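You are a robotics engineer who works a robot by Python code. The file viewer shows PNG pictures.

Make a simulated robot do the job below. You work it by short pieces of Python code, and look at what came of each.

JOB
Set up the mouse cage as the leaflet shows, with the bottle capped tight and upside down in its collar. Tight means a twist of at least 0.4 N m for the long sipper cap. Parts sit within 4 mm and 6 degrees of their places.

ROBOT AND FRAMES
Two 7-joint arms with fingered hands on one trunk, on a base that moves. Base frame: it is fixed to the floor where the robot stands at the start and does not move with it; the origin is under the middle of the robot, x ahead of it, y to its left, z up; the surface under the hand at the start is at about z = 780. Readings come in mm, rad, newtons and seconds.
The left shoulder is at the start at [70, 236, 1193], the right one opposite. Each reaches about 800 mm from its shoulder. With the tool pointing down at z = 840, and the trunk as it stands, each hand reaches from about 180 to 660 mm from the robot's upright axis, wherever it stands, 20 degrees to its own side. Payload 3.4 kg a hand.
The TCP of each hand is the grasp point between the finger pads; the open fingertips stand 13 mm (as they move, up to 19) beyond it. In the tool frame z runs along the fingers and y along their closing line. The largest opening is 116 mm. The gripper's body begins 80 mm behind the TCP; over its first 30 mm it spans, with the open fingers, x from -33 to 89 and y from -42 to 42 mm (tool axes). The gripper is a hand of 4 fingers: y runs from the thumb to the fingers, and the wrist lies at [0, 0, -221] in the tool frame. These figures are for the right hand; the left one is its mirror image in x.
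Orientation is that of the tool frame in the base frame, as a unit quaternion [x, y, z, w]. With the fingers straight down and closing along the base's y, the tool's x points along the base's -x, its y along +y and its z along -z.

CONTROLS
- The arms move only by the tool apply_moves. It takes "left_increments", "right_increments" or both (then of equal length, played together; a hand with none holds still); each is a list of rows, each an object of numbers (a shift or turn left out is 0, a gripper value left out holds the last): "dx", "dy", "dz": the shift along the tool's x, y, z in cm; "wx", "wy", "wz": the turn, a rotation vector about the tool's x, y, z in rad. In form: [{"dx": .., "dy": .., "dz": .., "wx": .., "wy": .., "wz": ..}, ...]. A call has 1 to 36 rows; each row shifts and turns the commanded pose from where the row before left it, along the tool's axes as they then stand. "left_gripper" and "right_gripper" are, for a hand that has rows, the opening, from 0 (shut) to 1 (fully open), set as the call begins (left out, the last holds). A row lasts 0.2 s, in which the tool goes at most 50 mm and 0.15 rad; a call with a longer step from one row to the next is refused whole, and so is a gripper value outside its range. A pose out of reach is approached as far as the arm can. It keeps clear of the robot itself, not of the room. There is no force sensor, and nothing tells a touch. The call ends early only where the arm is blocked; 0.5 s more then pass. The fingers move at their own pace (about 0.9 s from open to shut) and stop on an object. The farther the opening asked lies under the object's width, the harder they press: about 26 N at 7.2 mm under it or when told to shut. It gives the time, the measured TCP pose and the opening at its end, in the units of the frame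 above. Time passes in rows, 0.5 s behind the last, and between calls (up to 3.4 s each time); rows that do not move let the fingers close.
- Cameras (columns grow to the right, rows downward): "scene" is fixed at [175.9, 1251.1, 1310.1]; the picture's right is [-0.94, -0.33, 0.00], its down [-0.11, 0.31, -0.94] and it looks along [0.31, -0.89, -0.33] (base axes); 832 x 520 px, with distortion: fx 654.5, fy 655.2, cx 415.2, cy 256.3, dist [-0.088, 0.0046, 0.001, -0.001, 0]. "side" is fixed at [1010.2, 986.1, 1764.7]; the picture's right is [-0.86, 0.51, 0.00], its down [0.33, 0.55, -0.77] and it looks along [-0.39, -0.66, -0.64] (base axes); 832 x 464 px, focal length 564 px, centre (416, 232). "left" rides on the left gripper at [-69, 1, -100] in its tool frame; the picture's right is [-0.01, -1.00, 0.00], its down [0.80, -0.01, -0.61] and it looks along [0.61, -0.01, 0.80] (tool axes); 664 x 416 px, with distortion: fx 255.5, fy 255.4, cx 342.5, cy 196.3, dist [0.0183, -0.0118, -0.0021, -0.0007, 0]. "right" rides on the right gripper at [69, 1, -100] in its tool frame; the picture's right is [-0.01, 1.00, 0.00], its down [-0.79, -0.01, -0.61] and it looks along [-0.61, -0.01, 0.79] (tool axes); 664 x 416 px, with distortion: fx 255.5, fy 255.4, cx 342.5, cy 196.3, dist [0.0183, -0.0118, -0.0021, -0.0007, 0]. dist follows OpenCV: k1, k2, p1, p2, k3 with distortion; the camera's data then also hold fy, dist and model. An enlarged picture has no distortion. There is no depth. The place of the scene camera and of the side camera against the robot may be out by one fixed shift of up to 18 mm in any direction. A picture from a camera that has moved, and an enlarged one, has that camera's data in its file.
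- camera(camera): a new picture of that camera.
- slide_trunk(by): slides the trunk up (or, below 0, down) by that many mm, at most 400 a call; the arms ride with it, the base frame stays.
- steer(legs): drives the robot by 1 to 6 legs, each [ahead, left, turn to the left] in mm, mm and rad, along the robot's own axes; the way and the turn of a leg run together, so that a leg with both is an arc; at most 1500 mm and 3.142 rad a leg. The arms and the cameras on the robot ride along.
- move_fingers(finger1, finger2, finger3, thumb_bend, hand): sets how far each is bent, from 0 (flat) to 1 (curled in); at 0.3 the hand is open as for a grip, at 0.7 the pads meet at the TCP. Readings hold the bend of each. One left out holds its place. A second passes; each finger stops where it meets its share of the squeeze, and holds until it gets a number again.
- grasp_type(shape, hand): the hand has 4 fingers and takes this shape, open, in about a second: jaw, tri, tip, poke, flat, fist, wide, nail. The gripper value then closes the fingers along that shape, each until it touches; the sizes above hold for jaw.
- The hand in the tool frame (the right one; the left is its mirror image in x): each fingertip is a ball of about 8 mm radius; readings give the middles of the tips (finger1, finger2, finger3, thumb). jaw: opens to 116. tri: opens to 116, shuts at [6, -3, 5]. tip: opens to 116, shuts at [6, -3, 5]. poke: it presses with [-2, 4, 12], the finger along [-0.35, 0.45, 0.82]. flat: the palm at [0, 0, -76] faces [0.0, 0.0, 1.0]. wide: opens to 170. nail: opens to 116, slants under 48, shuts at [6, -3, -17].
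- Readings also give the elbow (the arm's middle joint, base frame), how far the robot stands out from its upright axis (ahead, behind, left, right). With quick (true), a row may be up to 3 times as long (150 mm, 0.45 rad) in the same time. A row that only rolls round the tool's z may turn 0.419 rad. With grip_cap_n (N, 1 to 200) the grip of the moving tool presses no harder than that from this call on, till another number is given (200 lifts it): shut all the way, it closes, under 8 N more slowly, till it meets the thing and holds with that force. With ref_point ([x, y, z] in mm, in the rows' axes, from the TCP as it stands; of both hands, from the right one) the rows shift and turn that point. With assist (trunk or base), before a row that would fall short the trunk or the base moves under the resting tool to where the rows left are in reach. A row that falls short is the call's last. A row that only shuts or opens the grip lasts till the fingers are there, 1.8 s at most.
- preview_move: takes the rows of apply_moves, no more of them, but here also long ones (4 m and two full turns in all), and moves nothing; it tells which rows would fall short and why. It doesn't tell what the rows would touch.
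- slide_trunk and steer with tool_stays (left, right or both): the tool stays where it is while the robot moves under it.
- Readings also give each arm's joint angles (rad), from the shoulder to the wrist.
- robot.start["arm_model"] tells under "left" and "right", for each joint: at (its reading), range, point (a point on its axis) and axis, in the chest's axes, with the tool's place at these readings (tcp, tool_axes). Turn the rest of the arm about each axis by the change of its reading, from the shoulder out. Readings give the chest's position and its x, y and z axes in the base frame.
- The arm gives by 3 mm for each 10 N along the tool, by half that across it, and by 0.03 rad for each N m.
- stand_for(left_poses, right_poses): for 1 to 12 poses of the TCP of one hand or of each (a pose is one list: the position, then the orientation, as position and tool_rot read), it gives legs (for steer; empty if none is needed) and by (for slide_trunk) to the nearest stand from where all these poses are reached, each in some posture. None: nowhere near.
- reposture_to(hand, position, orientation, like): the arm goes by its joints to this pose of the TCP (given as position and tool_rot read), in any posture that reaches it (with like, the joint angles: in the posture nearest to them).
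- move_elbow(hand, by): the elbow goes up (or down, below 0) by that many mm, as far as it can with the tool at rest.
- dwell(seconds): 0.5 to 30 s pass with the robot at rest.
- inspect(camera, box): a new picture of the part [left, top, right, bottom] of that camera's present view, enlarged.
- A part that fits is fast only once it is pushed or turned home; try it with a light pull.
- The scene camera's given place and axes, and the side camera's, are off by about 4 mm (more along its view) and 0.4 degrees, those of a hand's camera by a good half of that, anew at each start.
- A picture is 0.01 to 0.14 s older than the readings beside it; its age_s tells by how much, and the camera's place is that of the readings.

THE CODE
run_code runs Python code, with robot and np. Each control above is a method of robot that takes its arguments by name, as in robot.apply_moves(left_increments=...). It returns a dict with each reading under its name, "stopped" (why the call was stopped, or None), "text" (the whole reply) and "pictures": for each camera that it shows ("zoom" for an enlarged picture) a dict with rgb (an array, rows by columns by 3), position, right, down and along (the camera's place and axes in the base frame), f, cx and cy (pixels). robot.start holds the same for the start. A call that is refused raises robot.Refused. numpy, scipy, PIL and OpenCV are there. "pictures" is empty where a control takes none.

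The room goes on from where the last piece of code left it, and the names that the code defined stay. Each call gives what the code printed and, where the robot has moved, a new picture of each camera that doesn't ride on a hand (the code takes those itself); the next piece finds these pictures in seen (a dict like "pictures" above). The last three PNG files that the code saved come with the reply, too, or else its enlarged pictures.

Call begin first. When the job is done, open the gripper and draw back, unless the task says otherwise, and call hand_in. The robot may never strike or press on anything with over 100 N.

Request:
begin()

```text
The code runs in /workdir/runs/start0.
time: 0.0
left_position: [418.1, 166.5, 1140.4]
left_tool_rot: [0.0, 1.0, 0.0, -0.001]
left_finger_gap: 116.2
left_shape: jaw
left_bend: [0.3, 0.3, 0.3, 0.3]
left_fingertips: [[-19.4, 65.6, 4.8], [20.0, 66.4, 5.5], [18.7, -66.4, 4.7], [-19.5, -66.6, 4.7]]
left_joint angles: [1.679, 0.763, -1.155, 1.866, -1.337, 2.011, -0.4]
left_elbow: [283.4, 405.7, 1228.9]
right_position: [543.3, -235.2, 1122.0]
right_tool_rot: [-0.001, 1.0, 0.0, 0.0]
right_finger_gap: 115.9
right_shape: jaw
right_bend: [0.3, 0.3, 0.3, 0.3]
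right_fingertips: [[18.6, 66.3, 4.9], [-19.3, 66.2, 5.0], [-19.1, -65.9, 4.7], [18.4, -65.9, 5.1]]
right_joint angles: [1.627, 0.646, -1.157, 1.307, -1.649, 2.012, 2.224]
right_elbow: [302.3, -382.1, 1217.8]
trunk travel left (down, up): [-700.0, 240.0]
robot x, y, heading: [5.2, -1.3, -0.002]
stands out: [593.0, 263.0, 478.0, 454.0]
chest position: [3.7, 0.1, 1193.4]
chest axes: [[1.0, 0.0, -0.0031], [0.0, 1.0, 0.0001], [0.0031, -0.0001, 1.0]]
at 0 s; pictures: scene, side
```

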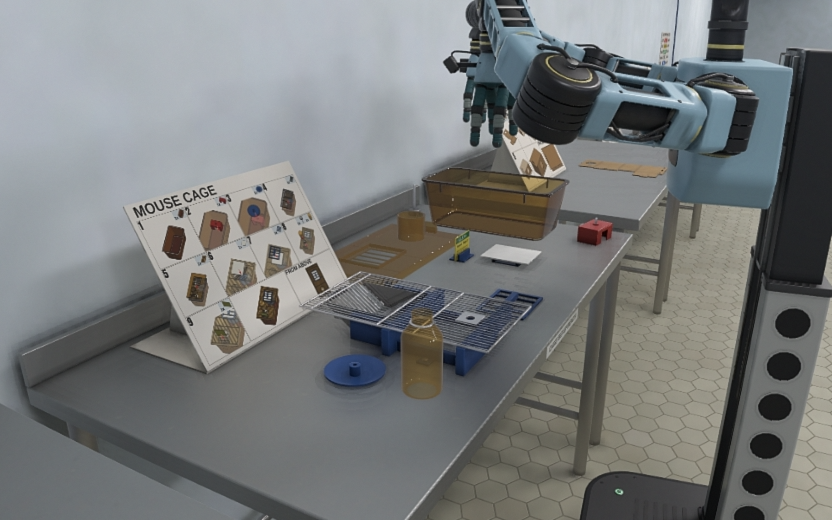

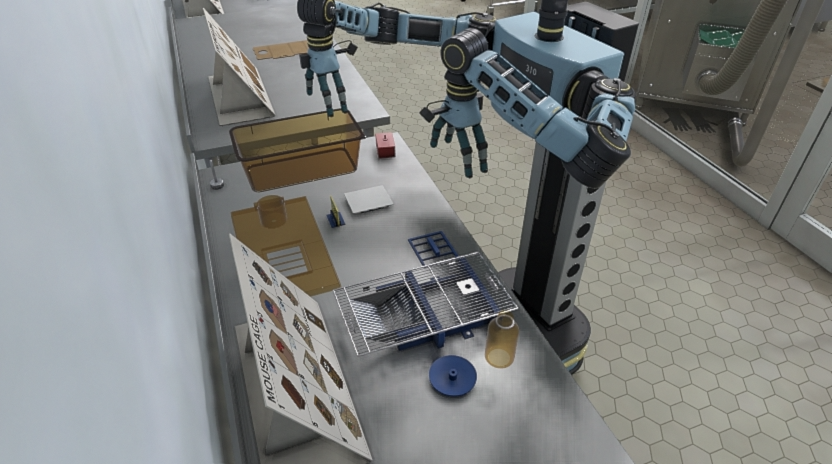

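```python
from PIL import Image
import cv2
def save(p,name): Image.fromarray(p['rgb']).save(name)
r=robot.inspect(camera='scene',box=[115,150,355,380]); print(r['text']); save(r['pictures']['zoom'],'a.png')
r=robot.camera(camera='left'); print(r['text']); save(r['pictures']['left'],'b.png')
r=robot.camera(camera='right'); save(r['pictures']['right'],'c.png')
print({k:v for k,v in r['pictures']['right'].items() if k!='rgb'})
print(robot.start.keys()); print(robot.start['arm_model'])
```

```text
2.21 times; it has an f, cx and cy of its own
taken
{'position': array([ 474.3, -234.3, 1223. ]), 'right': array([ 9.8e-03,  1.0e+00, -2.0e-04]), 'down': array([ 0.796 , -0.0077,  0.6052]), 'along': array([ 0.6052, -0.0062, -0.796 ]), 'f': 255.5, 'cx': 342.5, 'cy': 196.3, 'fy': 255.4, 'dist': array([ 0.0183, -0.0118, -0.0021, -0.0007,  0.    ]), 'model': 'radial', 'age_s': 0.021}
dict_keys(['stopped', 'text', 'time', 'left_position', 'left_tool_rot', 'left_finger_gap', 'left_shape', 'left_bend', 'left_fingertips', 'left_joint angles', 'left_elbow', 'right_position', 'right_tool_rot', 'right_finger_gap', 'right_shape', 'right_bend', 'right_fingertips', 'right_joint angles', 'right_elbow', 'trunk travel left (down, up)', 'robot x, y, heading', 'stands out', 'chest position', 'chest axes', 'pictures', 'arm_model'])
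{'left': {'at': [1.67901, 0.76288, -1.15558, 1.86523, -1.33762, 2.01062, -0.39933], 'range': [[-1.15192, 2.96706], [-0.40143, 2.56563], [-2.56563, 2.56563], [0.03491, 2.51327], [-2.86234, 2.86234], [-2.00713, 2.00713], [-3.00197, 3.00197]], 'point': [[66.3, 169.3, 0.3], [66.3, 236.2, 0.3], [125.2, 292.9, 6.9], [279.5, 406.2, 35.7], [338.0, 338.8, 83.4], [410.3, 166.8, 171.6], [410.6, 166.8, 116.6]], 'axis': [[0.0, -1.0, 0.0001], [-0.111, 0.0001, 0.9938], [-0.7183, -0.6911, -0.0802], [0.3786, -0.2916, -0.8784], [-0.3502, 0.8334, -0.4276], [0.9211, 0.3894, 0.0046], [-0.005, 0.0001, 1.0]], 'slides': [False, False, False, False, False, False, False], 'tcp': [411.4, 166.7, -49.8], 'tool_axes': [[-1.0, -0.0007, -0.005], [-0.0007, 1.0, -0.0001], [0.005, -0.0001, -1.0]]}, 'right': {'at': [1.62647, 0.64664, -1.15715, 1.30812, -1.64916, 2.01236, 2.22355], 'range': [[-1.15192, 2.96706], [-0.40143, 2.56563], [-2.56563, 2.56563], [0.03491, 2.51327], [-2.86234, 2.86234], [-2.00713, 2.00713], [-3.00197, 3.00197]], 'point': [[66.3, -169.1, 0.3], [66.3, -236.0, 0.3], [131.7, -285.4, 4.2], [299.3, -379.8, 25.6], [387.0, -348.6, 65.5], [534.7, -235.2, 154.5], [535.0, -235.2, 99.5]], 'axis': [[0.0, -1.0, 0.0001], [0.0587, -0.0001, -0.9983], [0.7968, -0.6025, 0.0469], [-0.2955, -0.3208, 0.8999], [0.7159, 0.5493, 0.4309], [-0.6075, 0.7943, -0.0034], [0.0052, -0.0003, -1.0]], 'slides': [False, False, False, False, False, False, False], 'tcp': [535.9, -235.3, -67.0], 'tool_axes': [[-1.0, -0.0002, -0.0052], [-0.0002, 1.0, -0.0003], [0.0052, -0.0003, -1.0]]}}
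at 0 s; pictures: a.png, b.png, c.png
```

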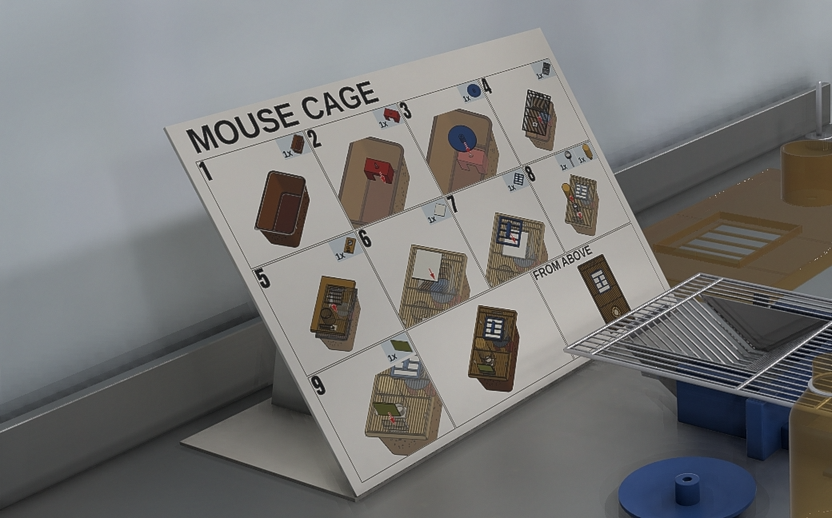

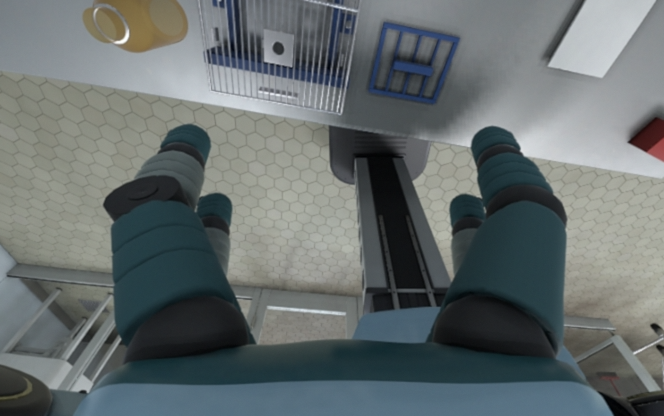

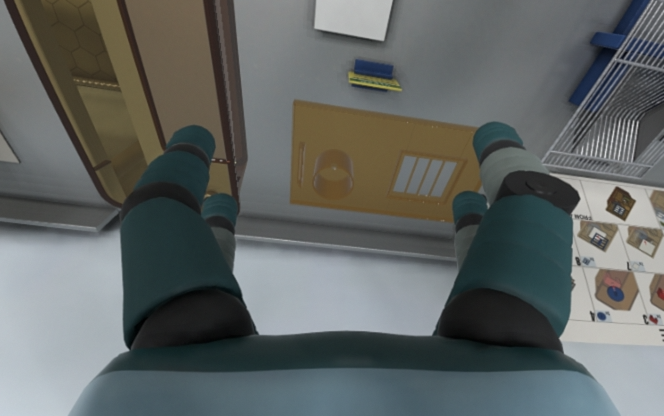

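```python
def zoom(cam,box,name):
    r=robot.inspect(camera=cam,box=[int(b) for b in box]); p=r['pictures']['zoom']; save(p,name); return p
zoom('scene',[150,175,290,262],'a.png')
zoom('scene',[170,235,310,322],'b.png')
zoom('scene',[200,270,340,357],'c.png')
```

```text
at 0 s; pictures: a.png, b.png, c.png
```

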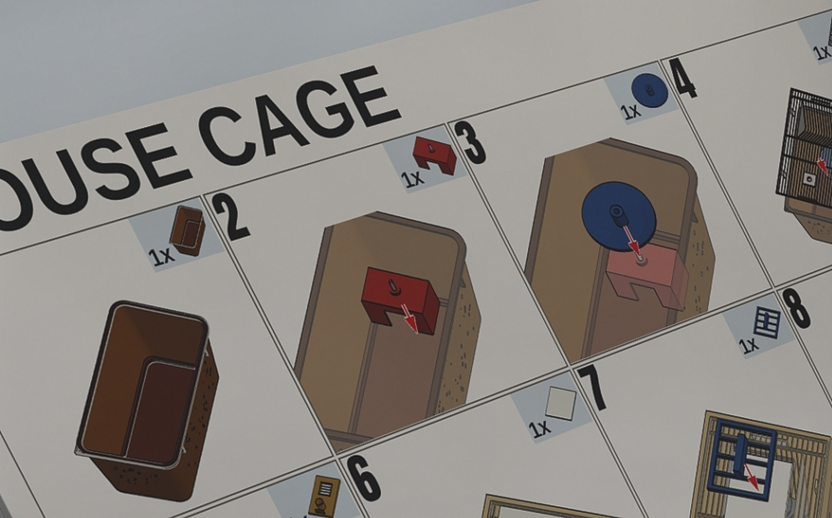

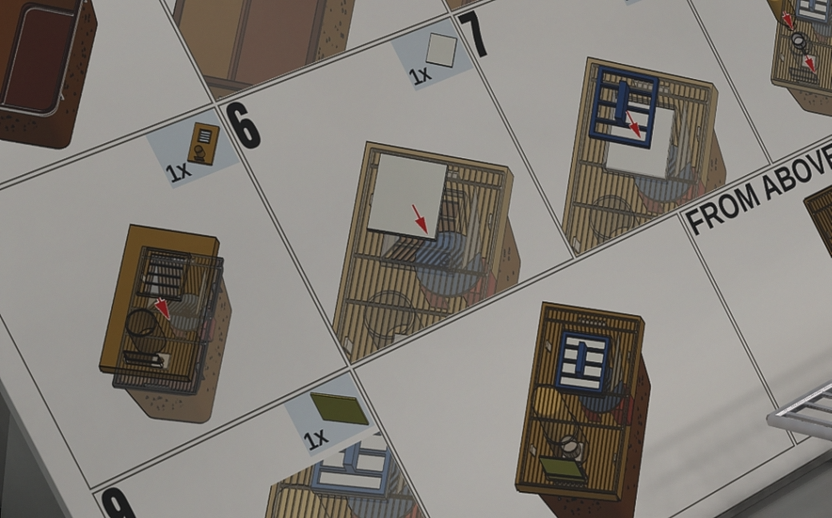

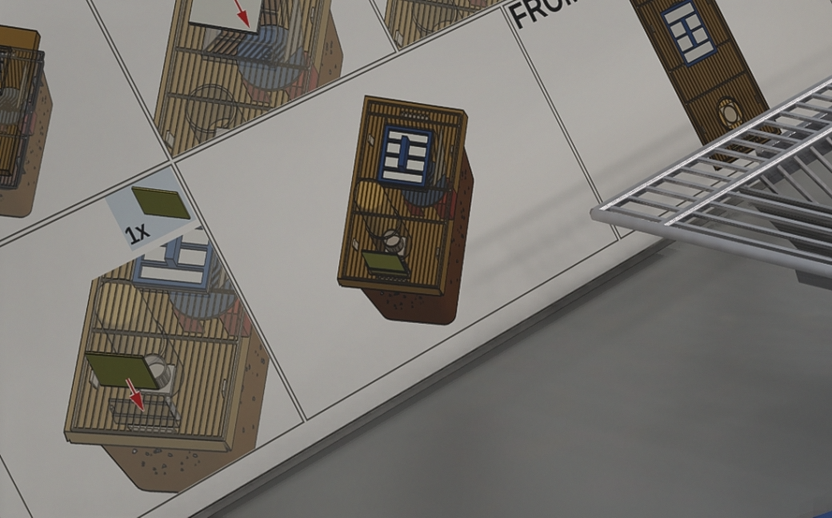

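```python
zoom('scene',[295,255,555,410],'a.png')
zoom('scene',[330,160,630,300],'b.png')
zoom('side',[320,220,540,410],'c.png')
```

```text
at 0 s; pictures: a.png, b.png, c.png
```

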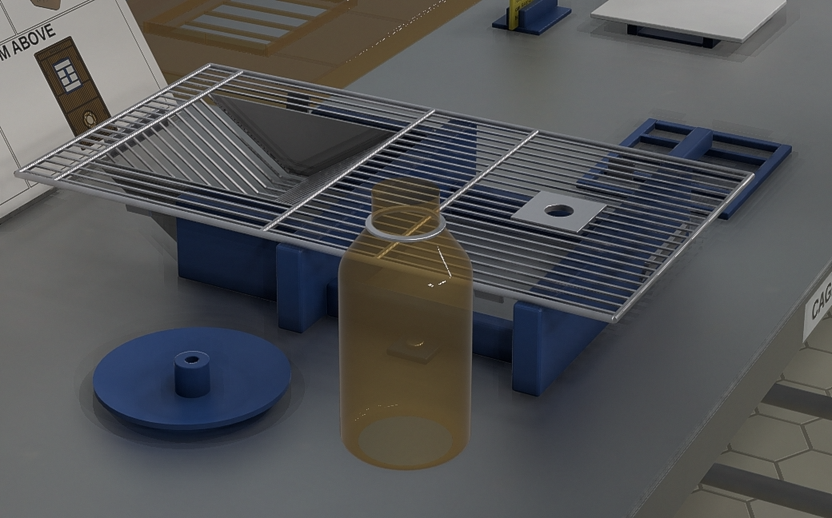

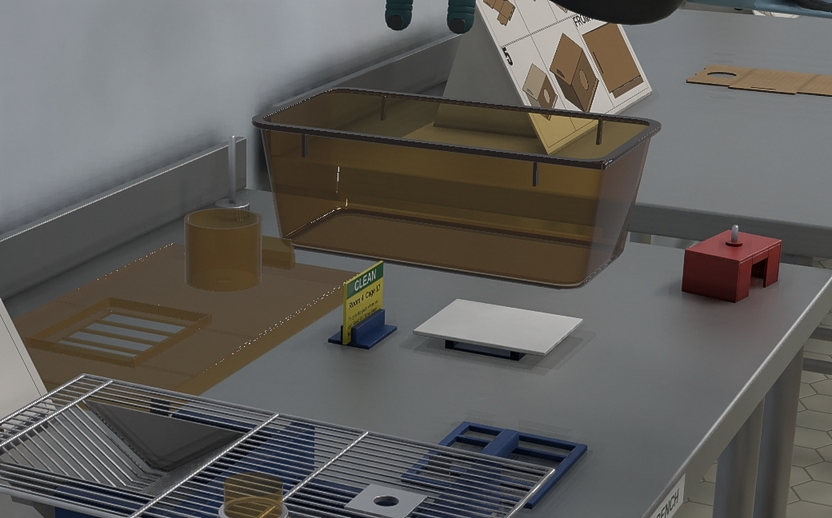

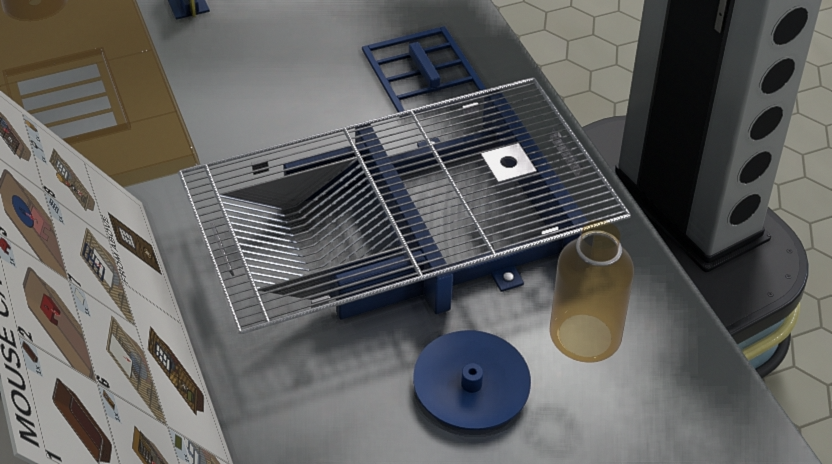

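```python
zoom('side',[190,90,420,310],'a.png')
zoom('scene',[225,160,335,262],'b.png')
zoom('scene',[370,165,490,270],'c.png')
```

```text
at 0 s; pictures: a.png, b.png, c.png
```

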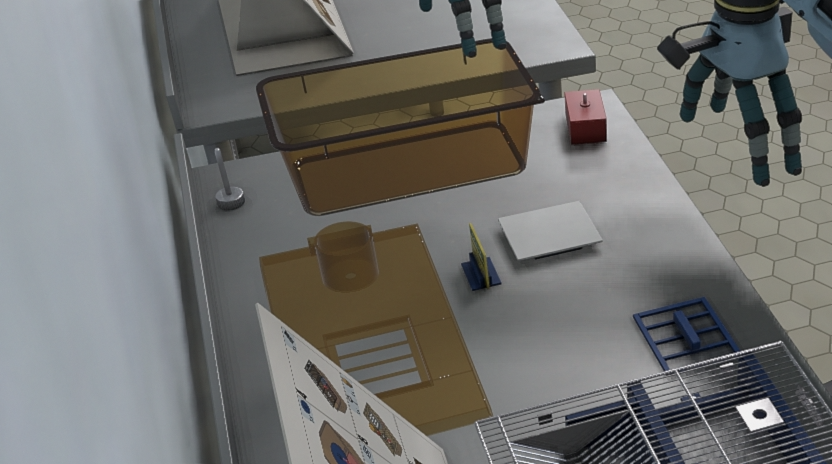

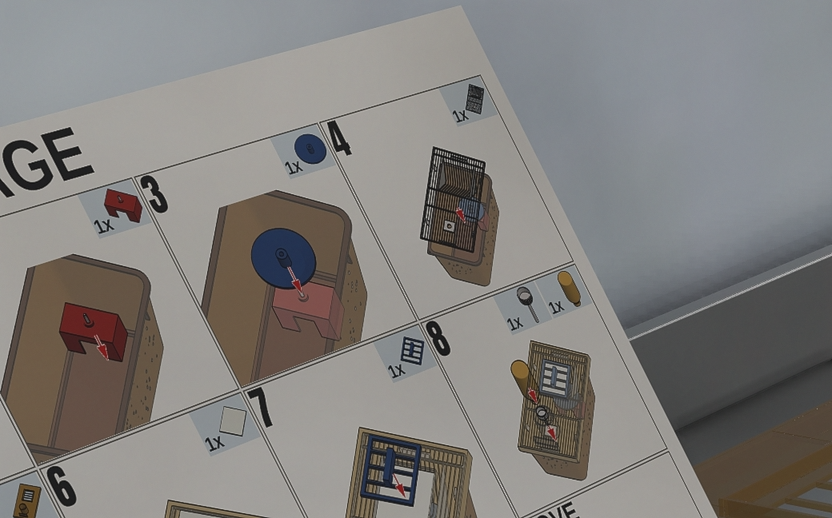

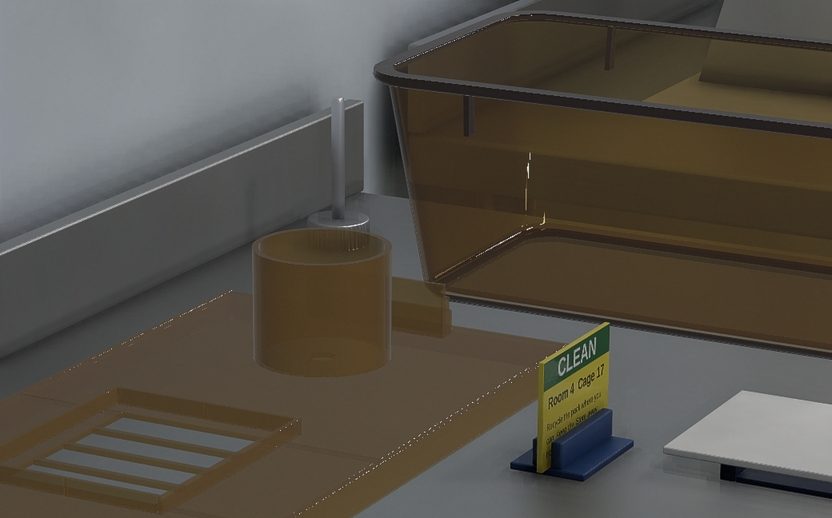

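```python
open('lib.py','w').write('''
import numpy as np, cv2
from PIL import Image
from scipy.spatial.transform import Rotation as Rot
np.set_printoptions(precision=2,suppress=True,linewidth=160)
def save(p,name):
    a=p['rgb'] if isinstance(p,dict) else p
    Image.fromarray(np.ascontiguousarray(a)).save(name)
def Kd(p):
    K=np.array([[p['f'],0,p['cx']],[0,p.get('fy',p['f']),p['cy']],[0,0,1.]])
    d=np.array(p.get('dist',np.zeros(5)) if p.get('dist',None) is not None else np.zeros(5),float)
    return K,d
def camR(p):
    M=np.array([p['right'],p['down'],p['along']],float).T
    U,S,Vt=np.linalg.svd(M); return U@Vt
def ray(p,u,v):
    K,d=Kd(p)
    x=cv2.undistortPoints(np.array([[[u,v]]],float),K,d)[0,0]
    r=camR(p)@np.array([x[0],x[1],1.]); return np.array(p['position'],float),r/np.linalg.norm(r)
def onz(p,u,v,z):
    o,r=ray(p,u,v); return o+r*(z-o[2])/r[2]
def onplane(p,u,v,P,n):
    o,r=ray(p,u,v); return o+r*np.dot(np.array(P)-o,n)/np.dot(r,n)
def proj(p,P):
    P=np.atleast_2d(np.array(P,float)); K,d=Kd(p)
    c=(P-np.array(p['position']))@camR(p)
    z=np.where(c[:,2]>1e-3,c[:,2],1e-3)
    x=c[:,0]/z;y=c[:,1]/z; r2=x*x+y*y
    r2c=np.minimum(r2,3.0)
    k=1+d[0]*r2c+d[1]*r2c**2+d[4]*r2c**3
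    xd=x*k+2*d[2]*x*y+d[3]*(r2+2*x*x); yd=y*k+d[2]*(r2+2*y*y)+2*d[3]*x*y
    return np.stack([K[0,0]*xd+K[0,2],K[1,1]*yd+K[1,2]],1)
def tri(obs):
    A=np.zeros((3,3));b=np.zeros(3);L=[]
    for p,u,v in obs:
        o,r=ray(p,u,v);M=np.eye(3)-np.outer(r,r);A+=M;b+=M@o;L.append((o,M))
    X=np.linalg.solve(A,b); return X,np.array([np.linalg.norm(M@(X-o)) for o,M in L])
def rect(p,O,U,V,w,h,s):
    # image of plane: pixel (i,j) -> O+U*i*s+V*j*s
    ii,jj=np.meshgrid(np.arange(w),np.arange(h))
    P=np.array(O,float)+ii.reshape(-1,1)*s*np.array(U,float)+jj.reshape(-1,1)*s*np.array(V,float)
    q=proj(p,P).astype(np.float32)
    return cv2.remap(p['rgb'],q[:,0].reshape(h,w),q[:,1].reshape(h,w),cv2.INTER_CUBIC)
def top(p,x0,x1,y0,y1,z,s=1.0,grid=50,gain=1.0):
    # up=+x, left=+y
    w=int((y1-y0)/s);h=int((x1-x0)/s)
    im=rect(p,[x1,y1,z],[0,-1,0],[-1,0,0],w,h,s)
    im=np.clip(im*gain,0,255).astype(np.uint8)
    if grid:
        ov=im.copy()
        for x in np.arange(np.ceil(x0/grid)*grid,x1+1e-6,grid):
            j=int(round((x1-x)/s)); cv2.line(ov,(0,j),(w,j),(0,255,0),1); cv2.putText(im,'%d'%x,(2,j-2),0,0.4,(255,255,0),1);cv2.putText(ov,'%d'%x,(2,j-2),0,0.4,(255,255,0),1)
        for y in np.arange(np.ceil(y0/grid)*grid,y1+1e-6,grid):
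            i=int(round((y1-y)/s)); cv2.line(ov,(i,0),(i,h),(0,255,0),1); cv2.putText(im,'%d'%y,(i+2,12),0,0.4,(255,255,0),1);cv2.putText(ov,'%d'%y,(i+2,12),0,0.4,(255,255,0),1)
        im=cv2.addWeighted(im,0.75,ov,0.25,0)
    return im
''')
exec(open('lib.py').read())
P0={c:robot.camera(camera=c)['pictures'][c] for c in ['scene','side','left','right']}
save(top(P0['side'],200,1000,-600,800,780,1.2,100,1.3),'a.png')
save(top(P0['scene'],200,1000,-600,800,780,1.2,100,1.3),'b.png')
a=top(P0['left'],200,1000,-600,800,780,1.2,100,1.3); b=top(P0['right'],200,1000,-600,800,780,1.2,100,1.3)
save(np.vstack([b[:450],a[450:]]),'c.png')
```

```text
at 0 s; pictures: a.png, b.png, c.png
```

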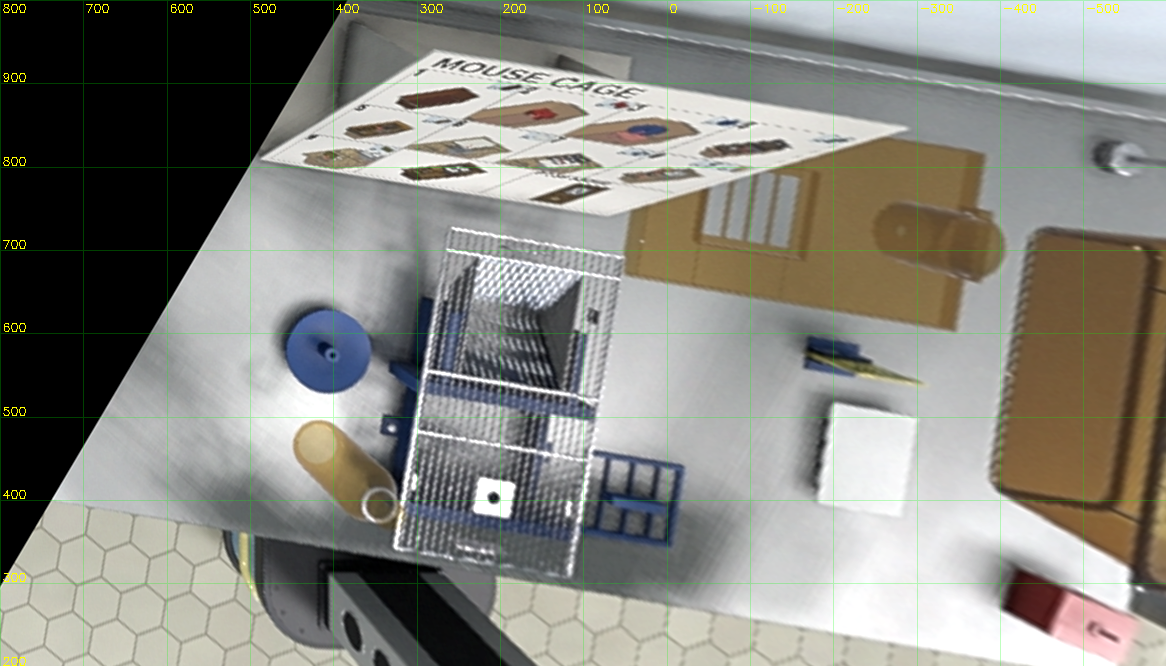

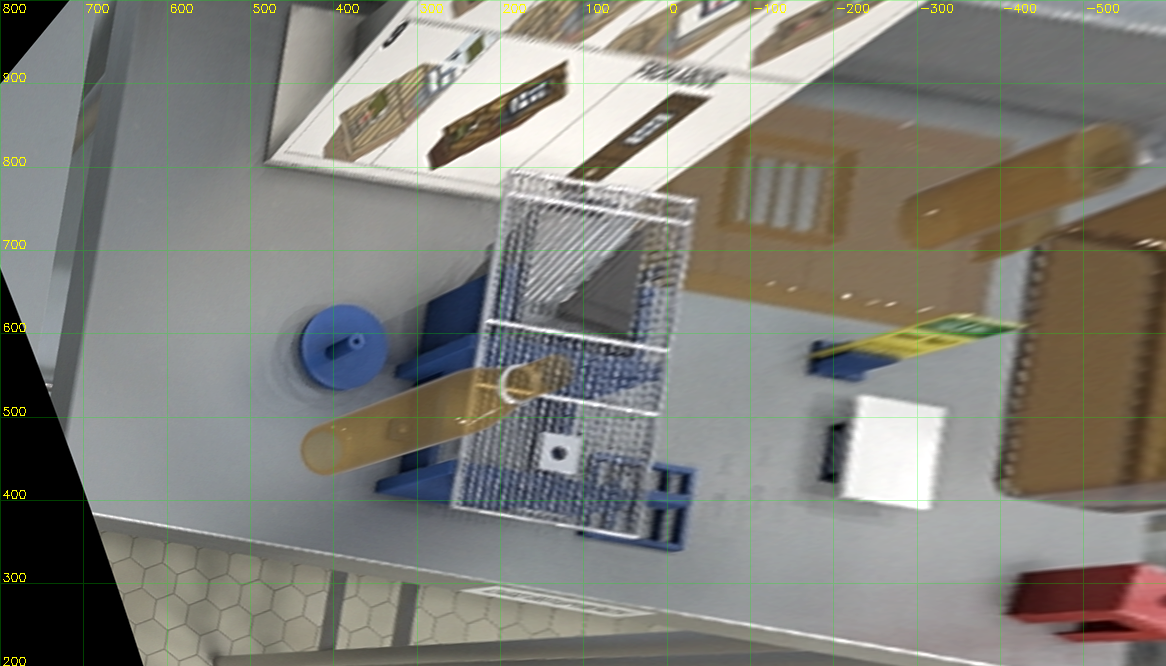

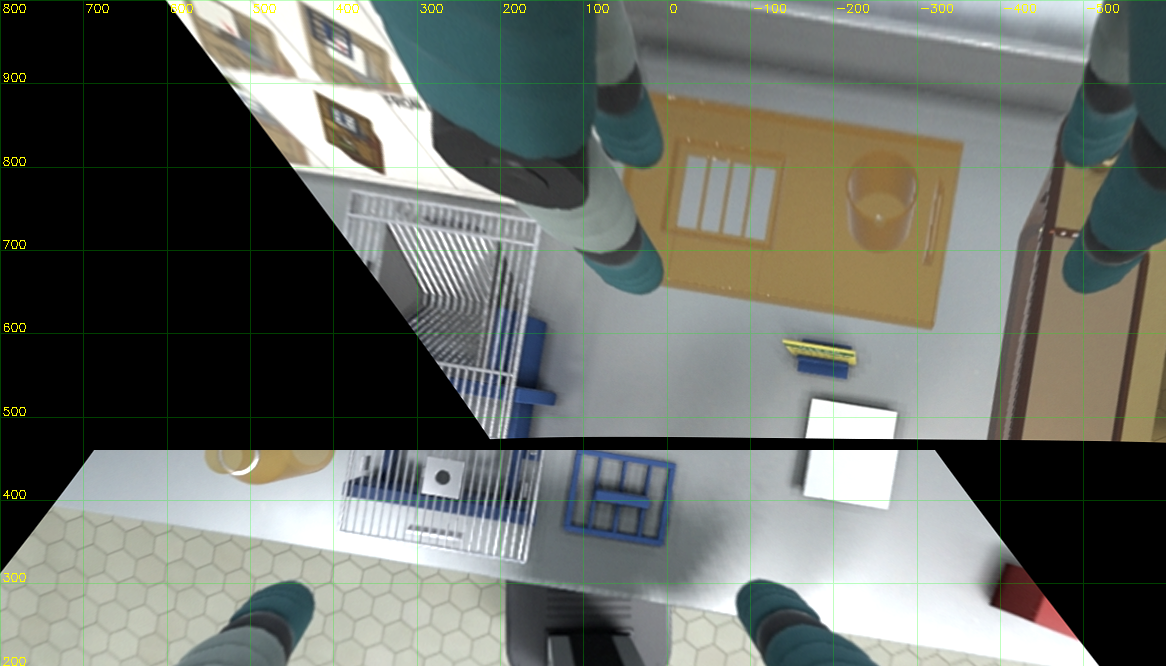

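```python
p=zoom('scene',[150,175,290,262],'tmp.png')
print({k:v for k,v in p.items() if k!='rgb'}); print({k:v for k,v in P0['scene'].items() if k!='rgb'})
TR,e=tri([(P0['scene'],289,161),(P0['side'],231,233)]);print(TR,e)
BL,e=tri([(P0['scene'],207,372),(P0['side'],372,459)]);print(BL,e)
BR=onz(P0['side'],313,297,782);print(BR)
open('lib2.py','w').write('''
def getzoom(cam,box):
    return robot.inspect(camera=cam,box=[int(round(b)) for b in box])['pictures']['zoom']
def snap(cam):
    return robot.camera(camera=cam)['pictures'][cam]
def tiles(cam,p,pts,Z=4.0):
    q=proj(p,pts); H,W=p['rgb'].shape[:2]
    x0,y0=np.clip(q.min(0)-4,0,[W,H]); x1,y1=np.clip(q.max(0)+4,0,[W,H])
    tw,th=W/Z,H/Z
    nx=max(1,int(np.ceil((x1-x0-tw)/(tw*0.85)))+1); ny=max(1,int(np.ceil((y1-y0-th)/(th*0.85)))+1)
    xs=np.linspace(x0,x1-tw,nx) if nx>1 else [(x0+x1-tw)/2]
    ys=np.linspace(y0,y1-th,ny) if ny>1 else [(y0+y1-th)/2]
    T=[]
    for x in xs:
        for y in ys:
            x=min(max(x,0),W-tw);y=min(max(y,0),H-th)
            T.append(getzoom(cam,[x,y,min(W,x+tw),min(H,y+th)]))
    return T
def rectT(T,O,U,V,w,h,s):
    ii,jj=np.meshgrid(np.arange(w),np.arange(h))
    P=np.array(O,float)+ii.reshape(-1,1)*s*np.array(U,float)+jj.reshape(-1,1)*s*np.array(V,float)
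    acc=np.zeros((h,w,3),np.float32);ws=np.zeros((h,w),np.float32)+1e-6
    for p in T:
        q=proj(p,P).astype(np.float32);H,W=p['rgb'].shape[:2]
        u=q[:,0].reshape(h,w);v=q[:,1].reshape(h,w)
        wt=np.clip(np.minimum(np.minimum(u,W-1-u),np.minimum(v,H-1-v)),0,40)
        if wt.max()<=0: continue
        acc+=cv2.remap(p['rgb'],u,v,cv2.INTER_LINEAR)*wt[...,None];ws+=wt
    return (acc/ws[...,None]).astype(np.uint8)
''')
exec(open('lib2.py').read())
U=(BR-BL);U/=np.linalg.norm(U); V=BR-TR; V-=U*(V@U); hh=np.linalg.norm(V); V/=hh
print(U,V,hh,np.linalg.norm(BR-BL))
O=BL-V*hh
T=tiles('scene',P0['scene'],[O,TR,BL,BR],6); print(len(T))
im=rectT(T,O-U*10-V*10,U,V,int(460/0.25),int((hh+20)/0.25),0.25)
im=np.clip(im*1.5,0,255).astype(np.uint8)
save(im,'a.png'); print(im.shape)
```

```text
{'position': array([ 175.9, 1251.1, 1310.1]), 'right': array([-0.94, -0.33,  0.  ]), 'down': array([-0.11,  0.31, -0.94]), 'along': array([ 0.31, -0.89, -0.33]), 'f': 3787.9, 'cx': 1558.5, 'cy': 481.5, 'age_s': 0.095}
{'position': array([ 175.9, 1251.1, 1310.1]), 'right': array([-0.94, -0.33,  0.  ]), 'down': array([-0.11,  0.31, -0.94]), 'along': array([ 0.31, -0.89, -0.33]), 'f': 654.5, 'cx': 415.2, 'cy': 256.3, 'fy': 655.2, 'dist': array([-0.09,  0.  ,  0.  , -0.  ,  0.  ]), 'model': 'radial', 'age_s': 0.095}
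[ 884.61   44.94 1039.68] [2.75 2.75]
[806.93 484.06 780.09] [3.23 3.23]
[743.55  52.03 782.  ]
[-0.15 -0.99  0.  ] [-0.47  0.07 -0.88] 293.5854943889419 436.6650715720086
6
(1254, 1840, 3)
at 0 s; pictures: tmp.png, a.png
```

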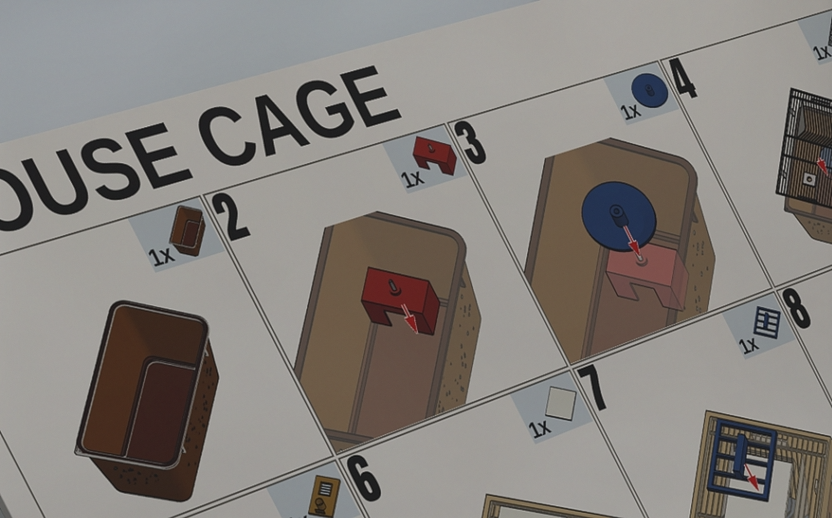

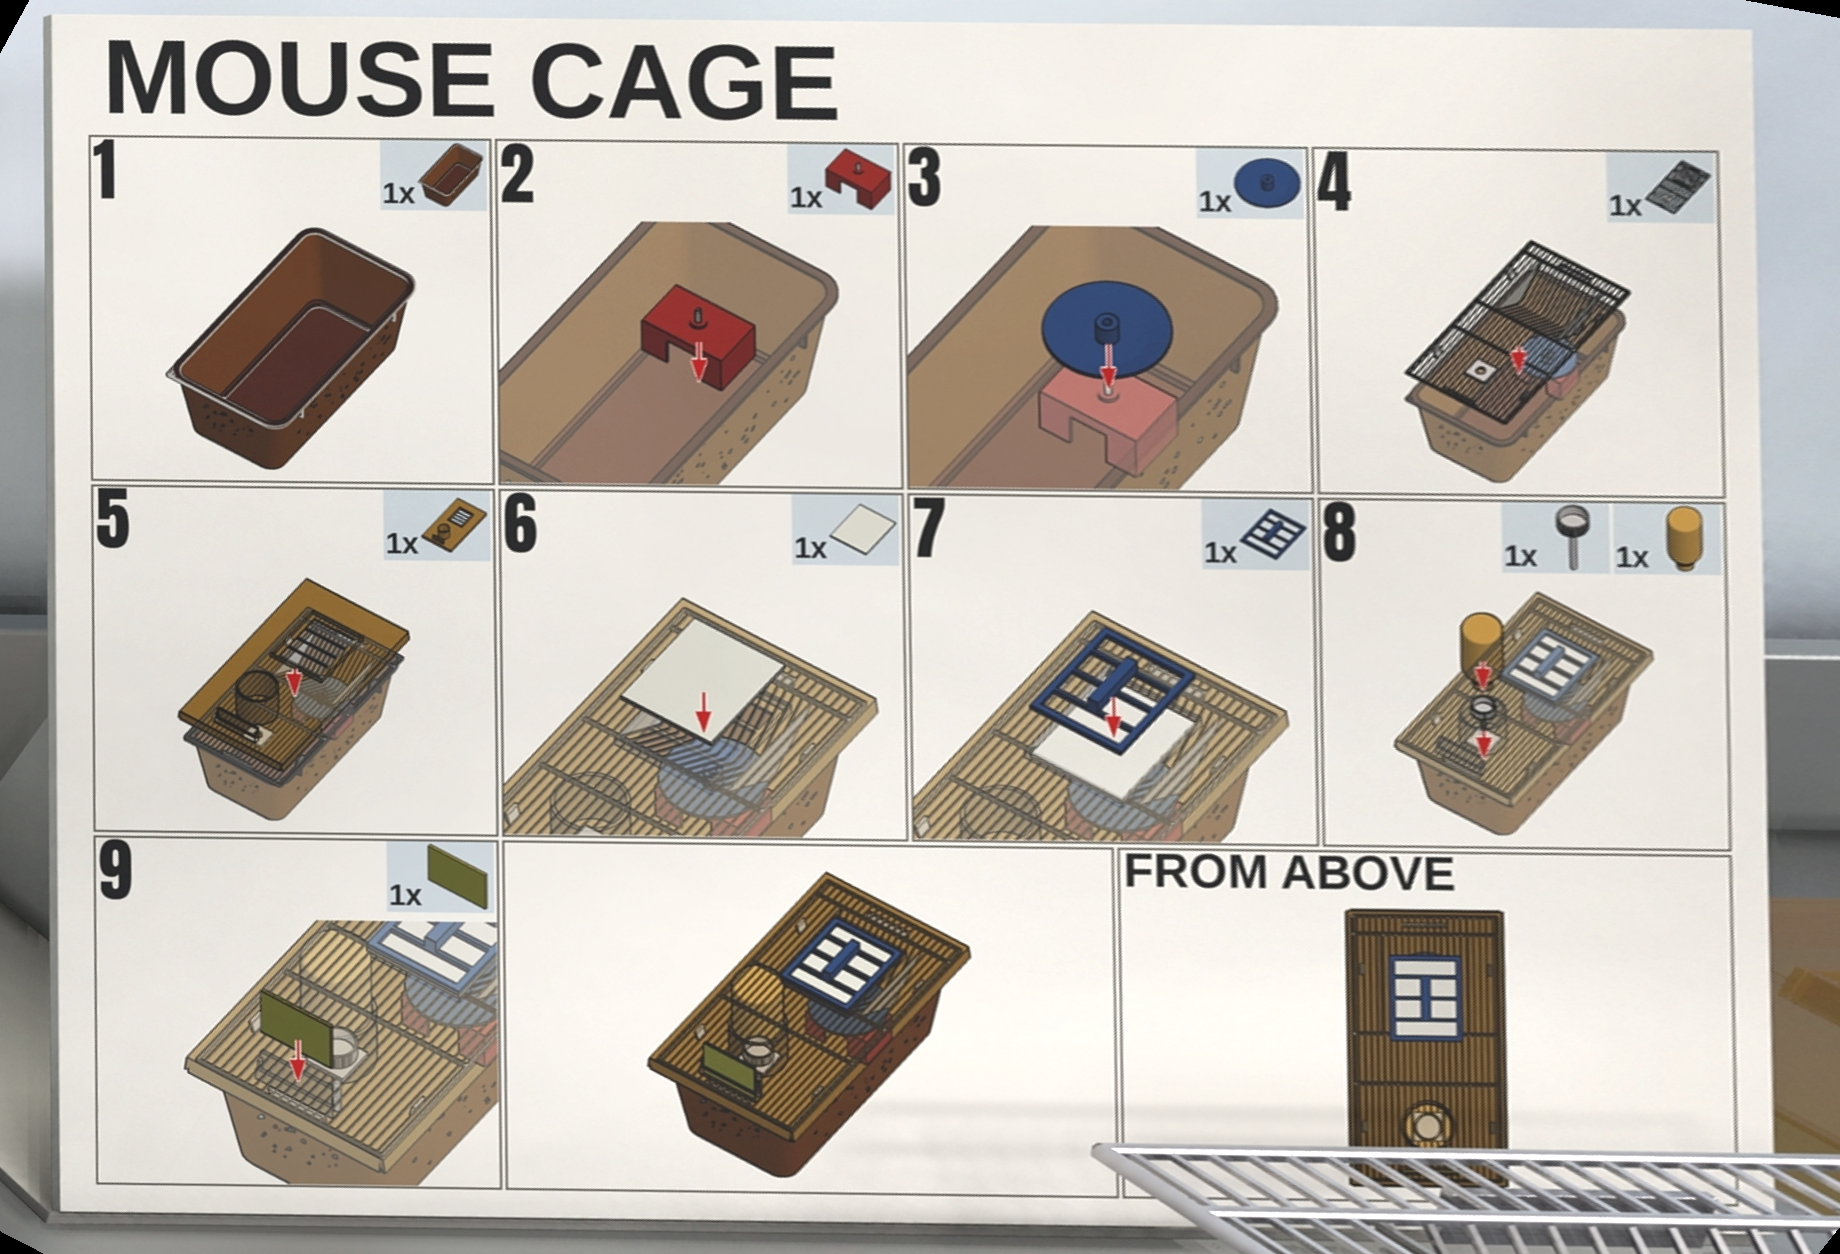

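```python
open('lib3.py','w').write('''
S={}
def upd(r):
    for k,v in r.items():
        if k not in('pictures',): S[k]=v
    if r.get('stopped'): print('STOPPED:',r['stopped'])
    return r
def pose(h): return np.array(S[h+'_position'],float),Rot.from_quat(S[h+'_tool_rot']).as_matrix()
def Rz(d): return Rot.from_euler('z',d,degrees=True).as_matrix()
def Rx(d): return Rot.from_euler('x',d,degrees=True).as_matrix()
def Ry(d): return Rot.from_euler('y',d,degrees=True).as_matrix()
RD=np.diag([-1.,1,-1])
def down(yaw,tilt=0,roll=0): return Rz(yaw)@RD@Ry(tilt)@Rx(roll)
def quat(R): return [float(x) for x in Rot.from_matrix(R).as_quat()]
def nsteps(p0,R0,p1,R1,step,ang):
    a=np.linalg.norm(Rot.from_matrix(R0.T@R1).as_rotvec())
    return max(1,int(np.ceil(max(np.linalg.norm(p1-p0)/step,a/ang)-1e-9)))
def interp(p0,R0,p1,R1,n,ease=False):
    w=Rot.from_matrix(R0.T@R1).as_rotvec(); out=[]
    for i in range(1,n+1):
        t=i/n
        if ease: t=0.5*t+0.5*(t*t*(3-2*t))
        out.append((p0+(p1-p0)*t,R0@Rot.from_rotvec(w*t).as_matrix()))
    return out
def torows(p0,R0,L):
    rows=[]
    for p,R in L:
        d=R0.T@(p-p0)/10; w=Rot.from_matrix(R0.T@R).as_rotvec()
        rows.append(dict(dx=float(d[0]),dy=float(d[1]),dz=float(d[2]),wx=float(w[0]),wy=float(w[1]),wz=float(w[2])))
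        p0,R0=p,R
    return rows
def plan(h,W,step=30,ang=0.11,start=None):
    p0,R0=start or pose(h); L=[];p,R=p0,R0
    for w in W:
        p1=np.array(w[0],float) if w[0] is not None else p; R1=w[1] if w[1] is not None else R
        n=nsteps(p,R,p1,R1,step,ang); L+=interp(p,R,p1,R1,n,ease=n>3); p,R=p1,R1
    return torows(p0,R0,L),(p,R)
def short(r):
    t=r.get('text','')
    ex=[l for l in t.split('\\n') if not any(l.startswith(k) for k in ('time','left_','right_','trunk travel','robot x','stands out','chest '))]
    if ex: print('  >>',' | '.join(ex)[:600])
def st(h):
    p,R=pose(h)
    e=Rot.from_matrix(R@RD.T).as_euler('ZYX',degrees=True)
    print(h,'p',p,'ypr',e,'gap',S[h+'_finger_gap'],'q',np.array(S[h+'_joint angles']),'bend',S[h+'_bend'],'chestz',S['chest position'][2])
def path(h,W,grip=None,step=30,ang=0.11,quiet=False,start=None,**kw):
    rows,(p,R)=plan(h,W,step,ang,start)
    for i in range(0,len(rows),36):
        a={h+'_increments':rows[i:i+36]}
        if grip is not None: a[h+'_gripper']=float(grip)
        r=upd(robot.apply_moves(**a,**kw)); short(r)
        if r.get('stopped'): break
    if not quiet:
        pm,Rm=pose(h); print('err',pm-p,np.degrees(Rot.from_matrix(Rm@R.T).as_rotvec()),end=' '); st(h)
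    return r
def go(h,p=None,R=None,**kw): return path(h,[(p,R)],**kw)
def by(h,d,**kw): return go(h,pose(h)[0]+np.array(d,float),None,**kw)
def grip(h,g,n=1,**kw):
    r=upd(robot.apply_moves(**{h+'_increments':[dict(dx=0)]*n,h+'_gripper':float(g)},**kw)); short(r); st(h); return r
def prev(h,W):
    p0,R0=pose(h);L=[];p,R=p0,R0
    for w in W:
        p=np.array(w[0],float) if w[0] is not None else p; R=w[1] if w[1] is not None else R; L.append((p,R))
    r=robot.preview_move(**{h+'_increments':torows(p0,R0,L)}); print(r['text'][:700]); return r
def bright(a,g=1.4):
    a=a['rgb'] if isinstance(a,dict) else a
    return np.clip(a*g,0,255).astype(np.uint8)
''')
exec(open('lib3.py').read())
upd(robot.start); st('left'); st('right')
zoom('left',[190,0,370,120],'a.png')
zoom('right',[280,80,490,225],'b.png')
zoom('left',[350,0,500,110],'c.png')
```

```text
left p [ 418.1  166.5 1140.4] ypr [0.   0.11 0.  ] gap 116.2 q [ 1.68  0.76 -1.16  1.87 -1.34  2.01 -0.4 ] bend [0.3, 0.3, 0.3, 0.3] chestz 1193.4
right p [ 543.3 -235.2 1122. ] ypr [0.11 0.   0.  ] gap 115.9 q [ 1.63  0.65 -1.16  1.31 -1.65  2.01  2.22] bend [0.3, 0.3, 0.3, 0.3] chestz 1193.4
at 0 s; pictures: a.png, b.png, c.png
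```

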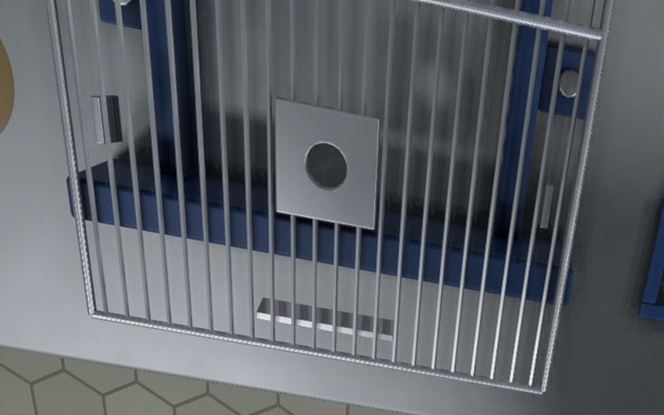

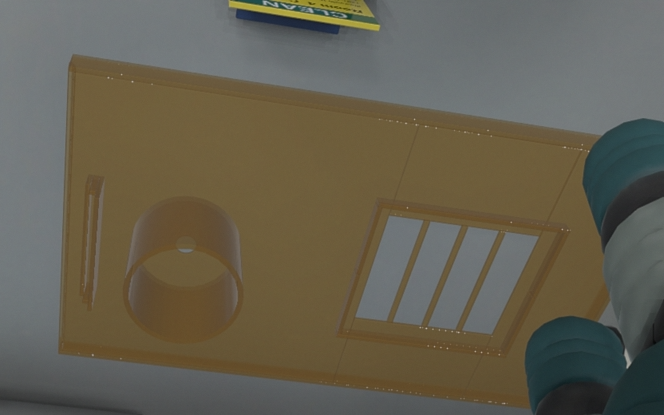

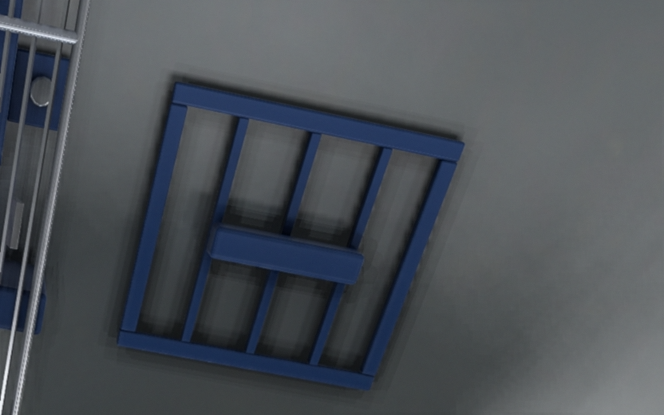

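```python
open('lib4.py','w').write('''
from scipy.optimize import least_squares
AM=robot.start['arm_model']
def rotm(a,t):
    K=np.array([[0,-a[2],a[1]],[a[2],0,-a[0]],[-a[1],a[0],0]]); return np.eye(3)+np.sin(t)*K+(1-np.cos(t))*K@K
_AM={h:dict(at=np.array(AM[h]['at']),pt=np.array(AM[h]['point']),ax=np.array(AM[h]['axis'])/np.linalg.norm(AM[h]['axis'],axis=1)[:,None],rg=np.array(AM[h]['range']),tcp=np.array(AM[h]['tcp']),R=Rot.from_matrix(np.array(AM[h]['tool_axes']).T).as_matrix()) for h in ('left','right')}
def chest(): return np.array(S['chest position'],float),Rot.from_matrix(np.array(S['chest axes']).T).as_matrix()
def fk(h,q,ch=None,full=False):
    m=_AM[h];c,C=ch or chest();R=np.eye(3);t=np.zeros(3);pts=[];axs=[]
    for i in range(7):
        pts.append(c+C@(R@m['pt'][i]+t));axs.append(C@R@m['ax'][i])
        Ri=rotm(m['ax'][i],q[i]-m['at'][i]);t=R@(m['pt'][i]-Ri@m['pt'][i])+t;R=R@Ri
    p=c+C@(R@m['tcp']+t);Rt=C@R@m['R']
    return (p,Rt,np.array(pts),np.array(axs)) if full else (p,Rt)
def ik(h,p,R,q0=None,ch=None,mid=0.0,iters=60):
    m=_AM[h];q=np.array(q0 if q0 is not None else S[h+'_joint angles'],float);lo,hi=m['rg'][:,0]+0.02,m['rg'][:,1]-0.02
    q=np.clip(q,lo,hi)
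    for it in range(iters):
        pp,RR,pts,axs=fk(h,q,ch,True)
        e=np.r_[(np.array(p)-pp)/300,Rot.from_matrix(R@RR.T).as_rotvec()]
        J=np.vstack([np.cross(axs,pp-pts).T/300,axs.T]);w=np.ones(7)
        for k in range(3):
            Jw=J*w;dq=w*(Jw.T@np.linalg.solve(Jw@Jw.T+1e-3*np.eye(6),e))
            if mid and it<iters-8:
                u=(q-(lo+hi)/2)/((hi-lo)/2);g=-mid*u**5*w
                dq=dq+g-w*(Jw.T@np.linalg.solve(Jw@Jw.T+1e-4*np.eye(6),Jw@g))
            bad=((q+dq>hi)&(q>=hi-1e-6))|((q+dq<lo)&(q<=lo+1e-6))
            if not (bad&(w>0)).any():break
            w[bad]=0
        n=np.abs(dq).max()
        if n>0.3:dq*=0.3/n
        q=np.clip(q+dq,lo,hi)
        if n<1e-4:break
    pp,RR=fk(h,q,ch)
    return q,np.linalg.norm(pp-p),np.degrees(np.linalg.norm(Rot.from_matrix(R@RR.T).as_rotvec()))
def margin(h,q):
    rg=_AM[h]['rg'];return float(np.minimum(q-rg[:,0],rg[:,1]-q).min())
def mkchest(x,y,hd,z): return np.array([x,y,z],float),Rz(hd)
def campose(h,pc,along,up=None):
    pass
CAMP={'left':np.array([-69,1,-100.]),'right':np.array([69,1,-100.])}
''')
exec(open('lib4.py').read())
for h in ('left','right'):
    p,R,pts,axs=fk(h,S[h+'_joint angles'],None,True); print(p,pose(h)[0]); print(pts)
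R=down(-8.5,-95); print(R)
R=down(-8.5,95); print(R)
```

```text
[ 414.68  166.77 1142.47] [ 418.1  166.5 1140.4]
[[  70.    169.4  1193.51]
 [  70.    236.3  1193.52]
 [ 128.91  293.01 1199.94]
 [ 283.28  406.33 1228.28]
 [ 341.86  338.89 1275.84]
 [ 414.28  166.85 1363.87]
 [ 414.4   166.86 1308.87]]
[ 539.59 -235.02 1124.97] [ 543.3 -235.2 1122. ]
[[  70.   -169.   1193.48]
 [  70.   -235.9  1193.47]
 [ 135.44 -285.26 1197.2 ]
 [ 303.16 -379.55 1218.17]
 [ 390.98 -348.41 1257.83]
 [ 538.97 -235.11 1346.47]
 [ 539.13 -235.06 1291.47]]
[[ 0.09  0.15  0.99]
 [-0.01  0.99 -0.15]
 [-1.    0.    0.09]]
[[ 0.09  0.15 -0.99]
 [-0.01  0.99  0.15]
 [ 1.    0.    0.09]]
at 0 s; pictures: none, as the robot has not moved
```

```python
Rv=down(-8.5,-85)
prev('left',[([560,300,1150],down(-8.5,-50)),([660,290,1030],Rv)])
q,e1,e2=ik('left',[660,290,1030],Rv);print(q,e1,e2,fk('left',q,None,True)[2])
```

```text
left hand would fall short: row 2 (row 2: joint 5 at its end (1 is at the shoulder); short by 48.0 mm and 0.192 rad; another posture of the arm reaches the last pose; with assist the robot looks for a place from which the rows are in reach)
left fingertips at the last pose, as now bent (base frame): [[676.0, 355.0, 1050.0], [672.0, 355.0, 1012.0], [653.0, 225.0, 1012.0], [656.0, 224.0, 1050.0]]
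[ 0.24  0.6  -0.18  1.78 -2.81  0.42 -1.26] 8.52671494354346e-06 2.6254185809004074e-06 [[  70.    169.4  1193.51]
 [  70.01  236.3  1193.51]
 [  86.32  282.94 1128.04]
 [ 152.45  387.46  979.12]
 [ 252.8   377.    986.97]
 [ 441.87  322.66 1049.32]
 [ 496.07  314.58 1044.53]]
at 0 s; pictures: scene, side
```

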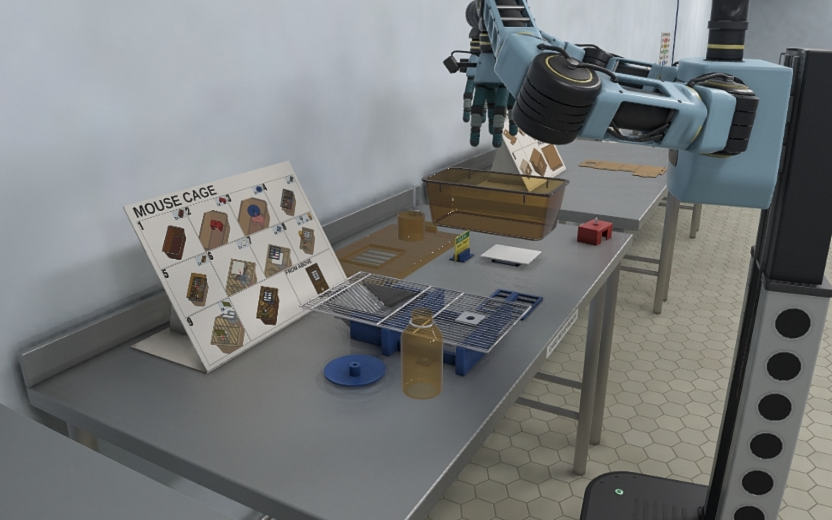

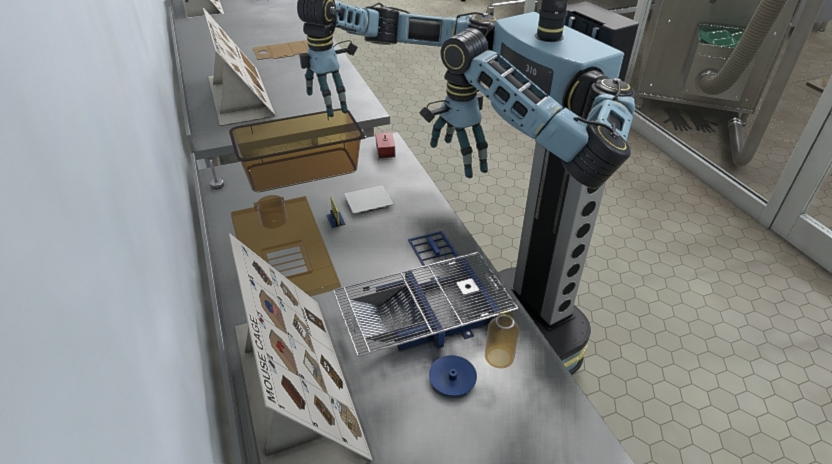

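```python
r=upd(robot.slide_trunk(by=80)); short(r); st('left'); st('right')
W=[([480,250,1150],down(80)),([560,280,1080],down(160,10)),([680,290,1010],down(171.5,22))]
print(down(171.5,22))
prev('left',W)
```

```text
left p [ 418.9  167.1 1220.3] ypr [0.   0.11 0.  ] gap 116.2 q [ 1.68  0.76 -1.16  1.86 -1.33  2.01 -0.4 ] bend [0.3, 0.3, 0.3, 0.3] chestz 1272.7
right p [ 543.7 -235.2 1201.7] ypr [0.11 0.   0.  ] gap 115.9 q [ 1.63  0.65 -1.16  1.3  -1.65  2.01  2.22] bend [0.3, 0.3, 0.3, 0.3] chestz 1272.7
[[ 0.92 -0.15  0.37]
 [-0.14 -0.99 -0.06]
 [ 0.37  0.   -0.93]]
every row is in reach
left fingertips at the last pose, as now bent (base frame): [[653.0, 227.0, 1000.0], [688.0, 222.0, 1014.0], [708.0, 352.0, 1014.0], [673.0, 357.0, 1000.0]]
at 2 s; pictures: scene, side
```

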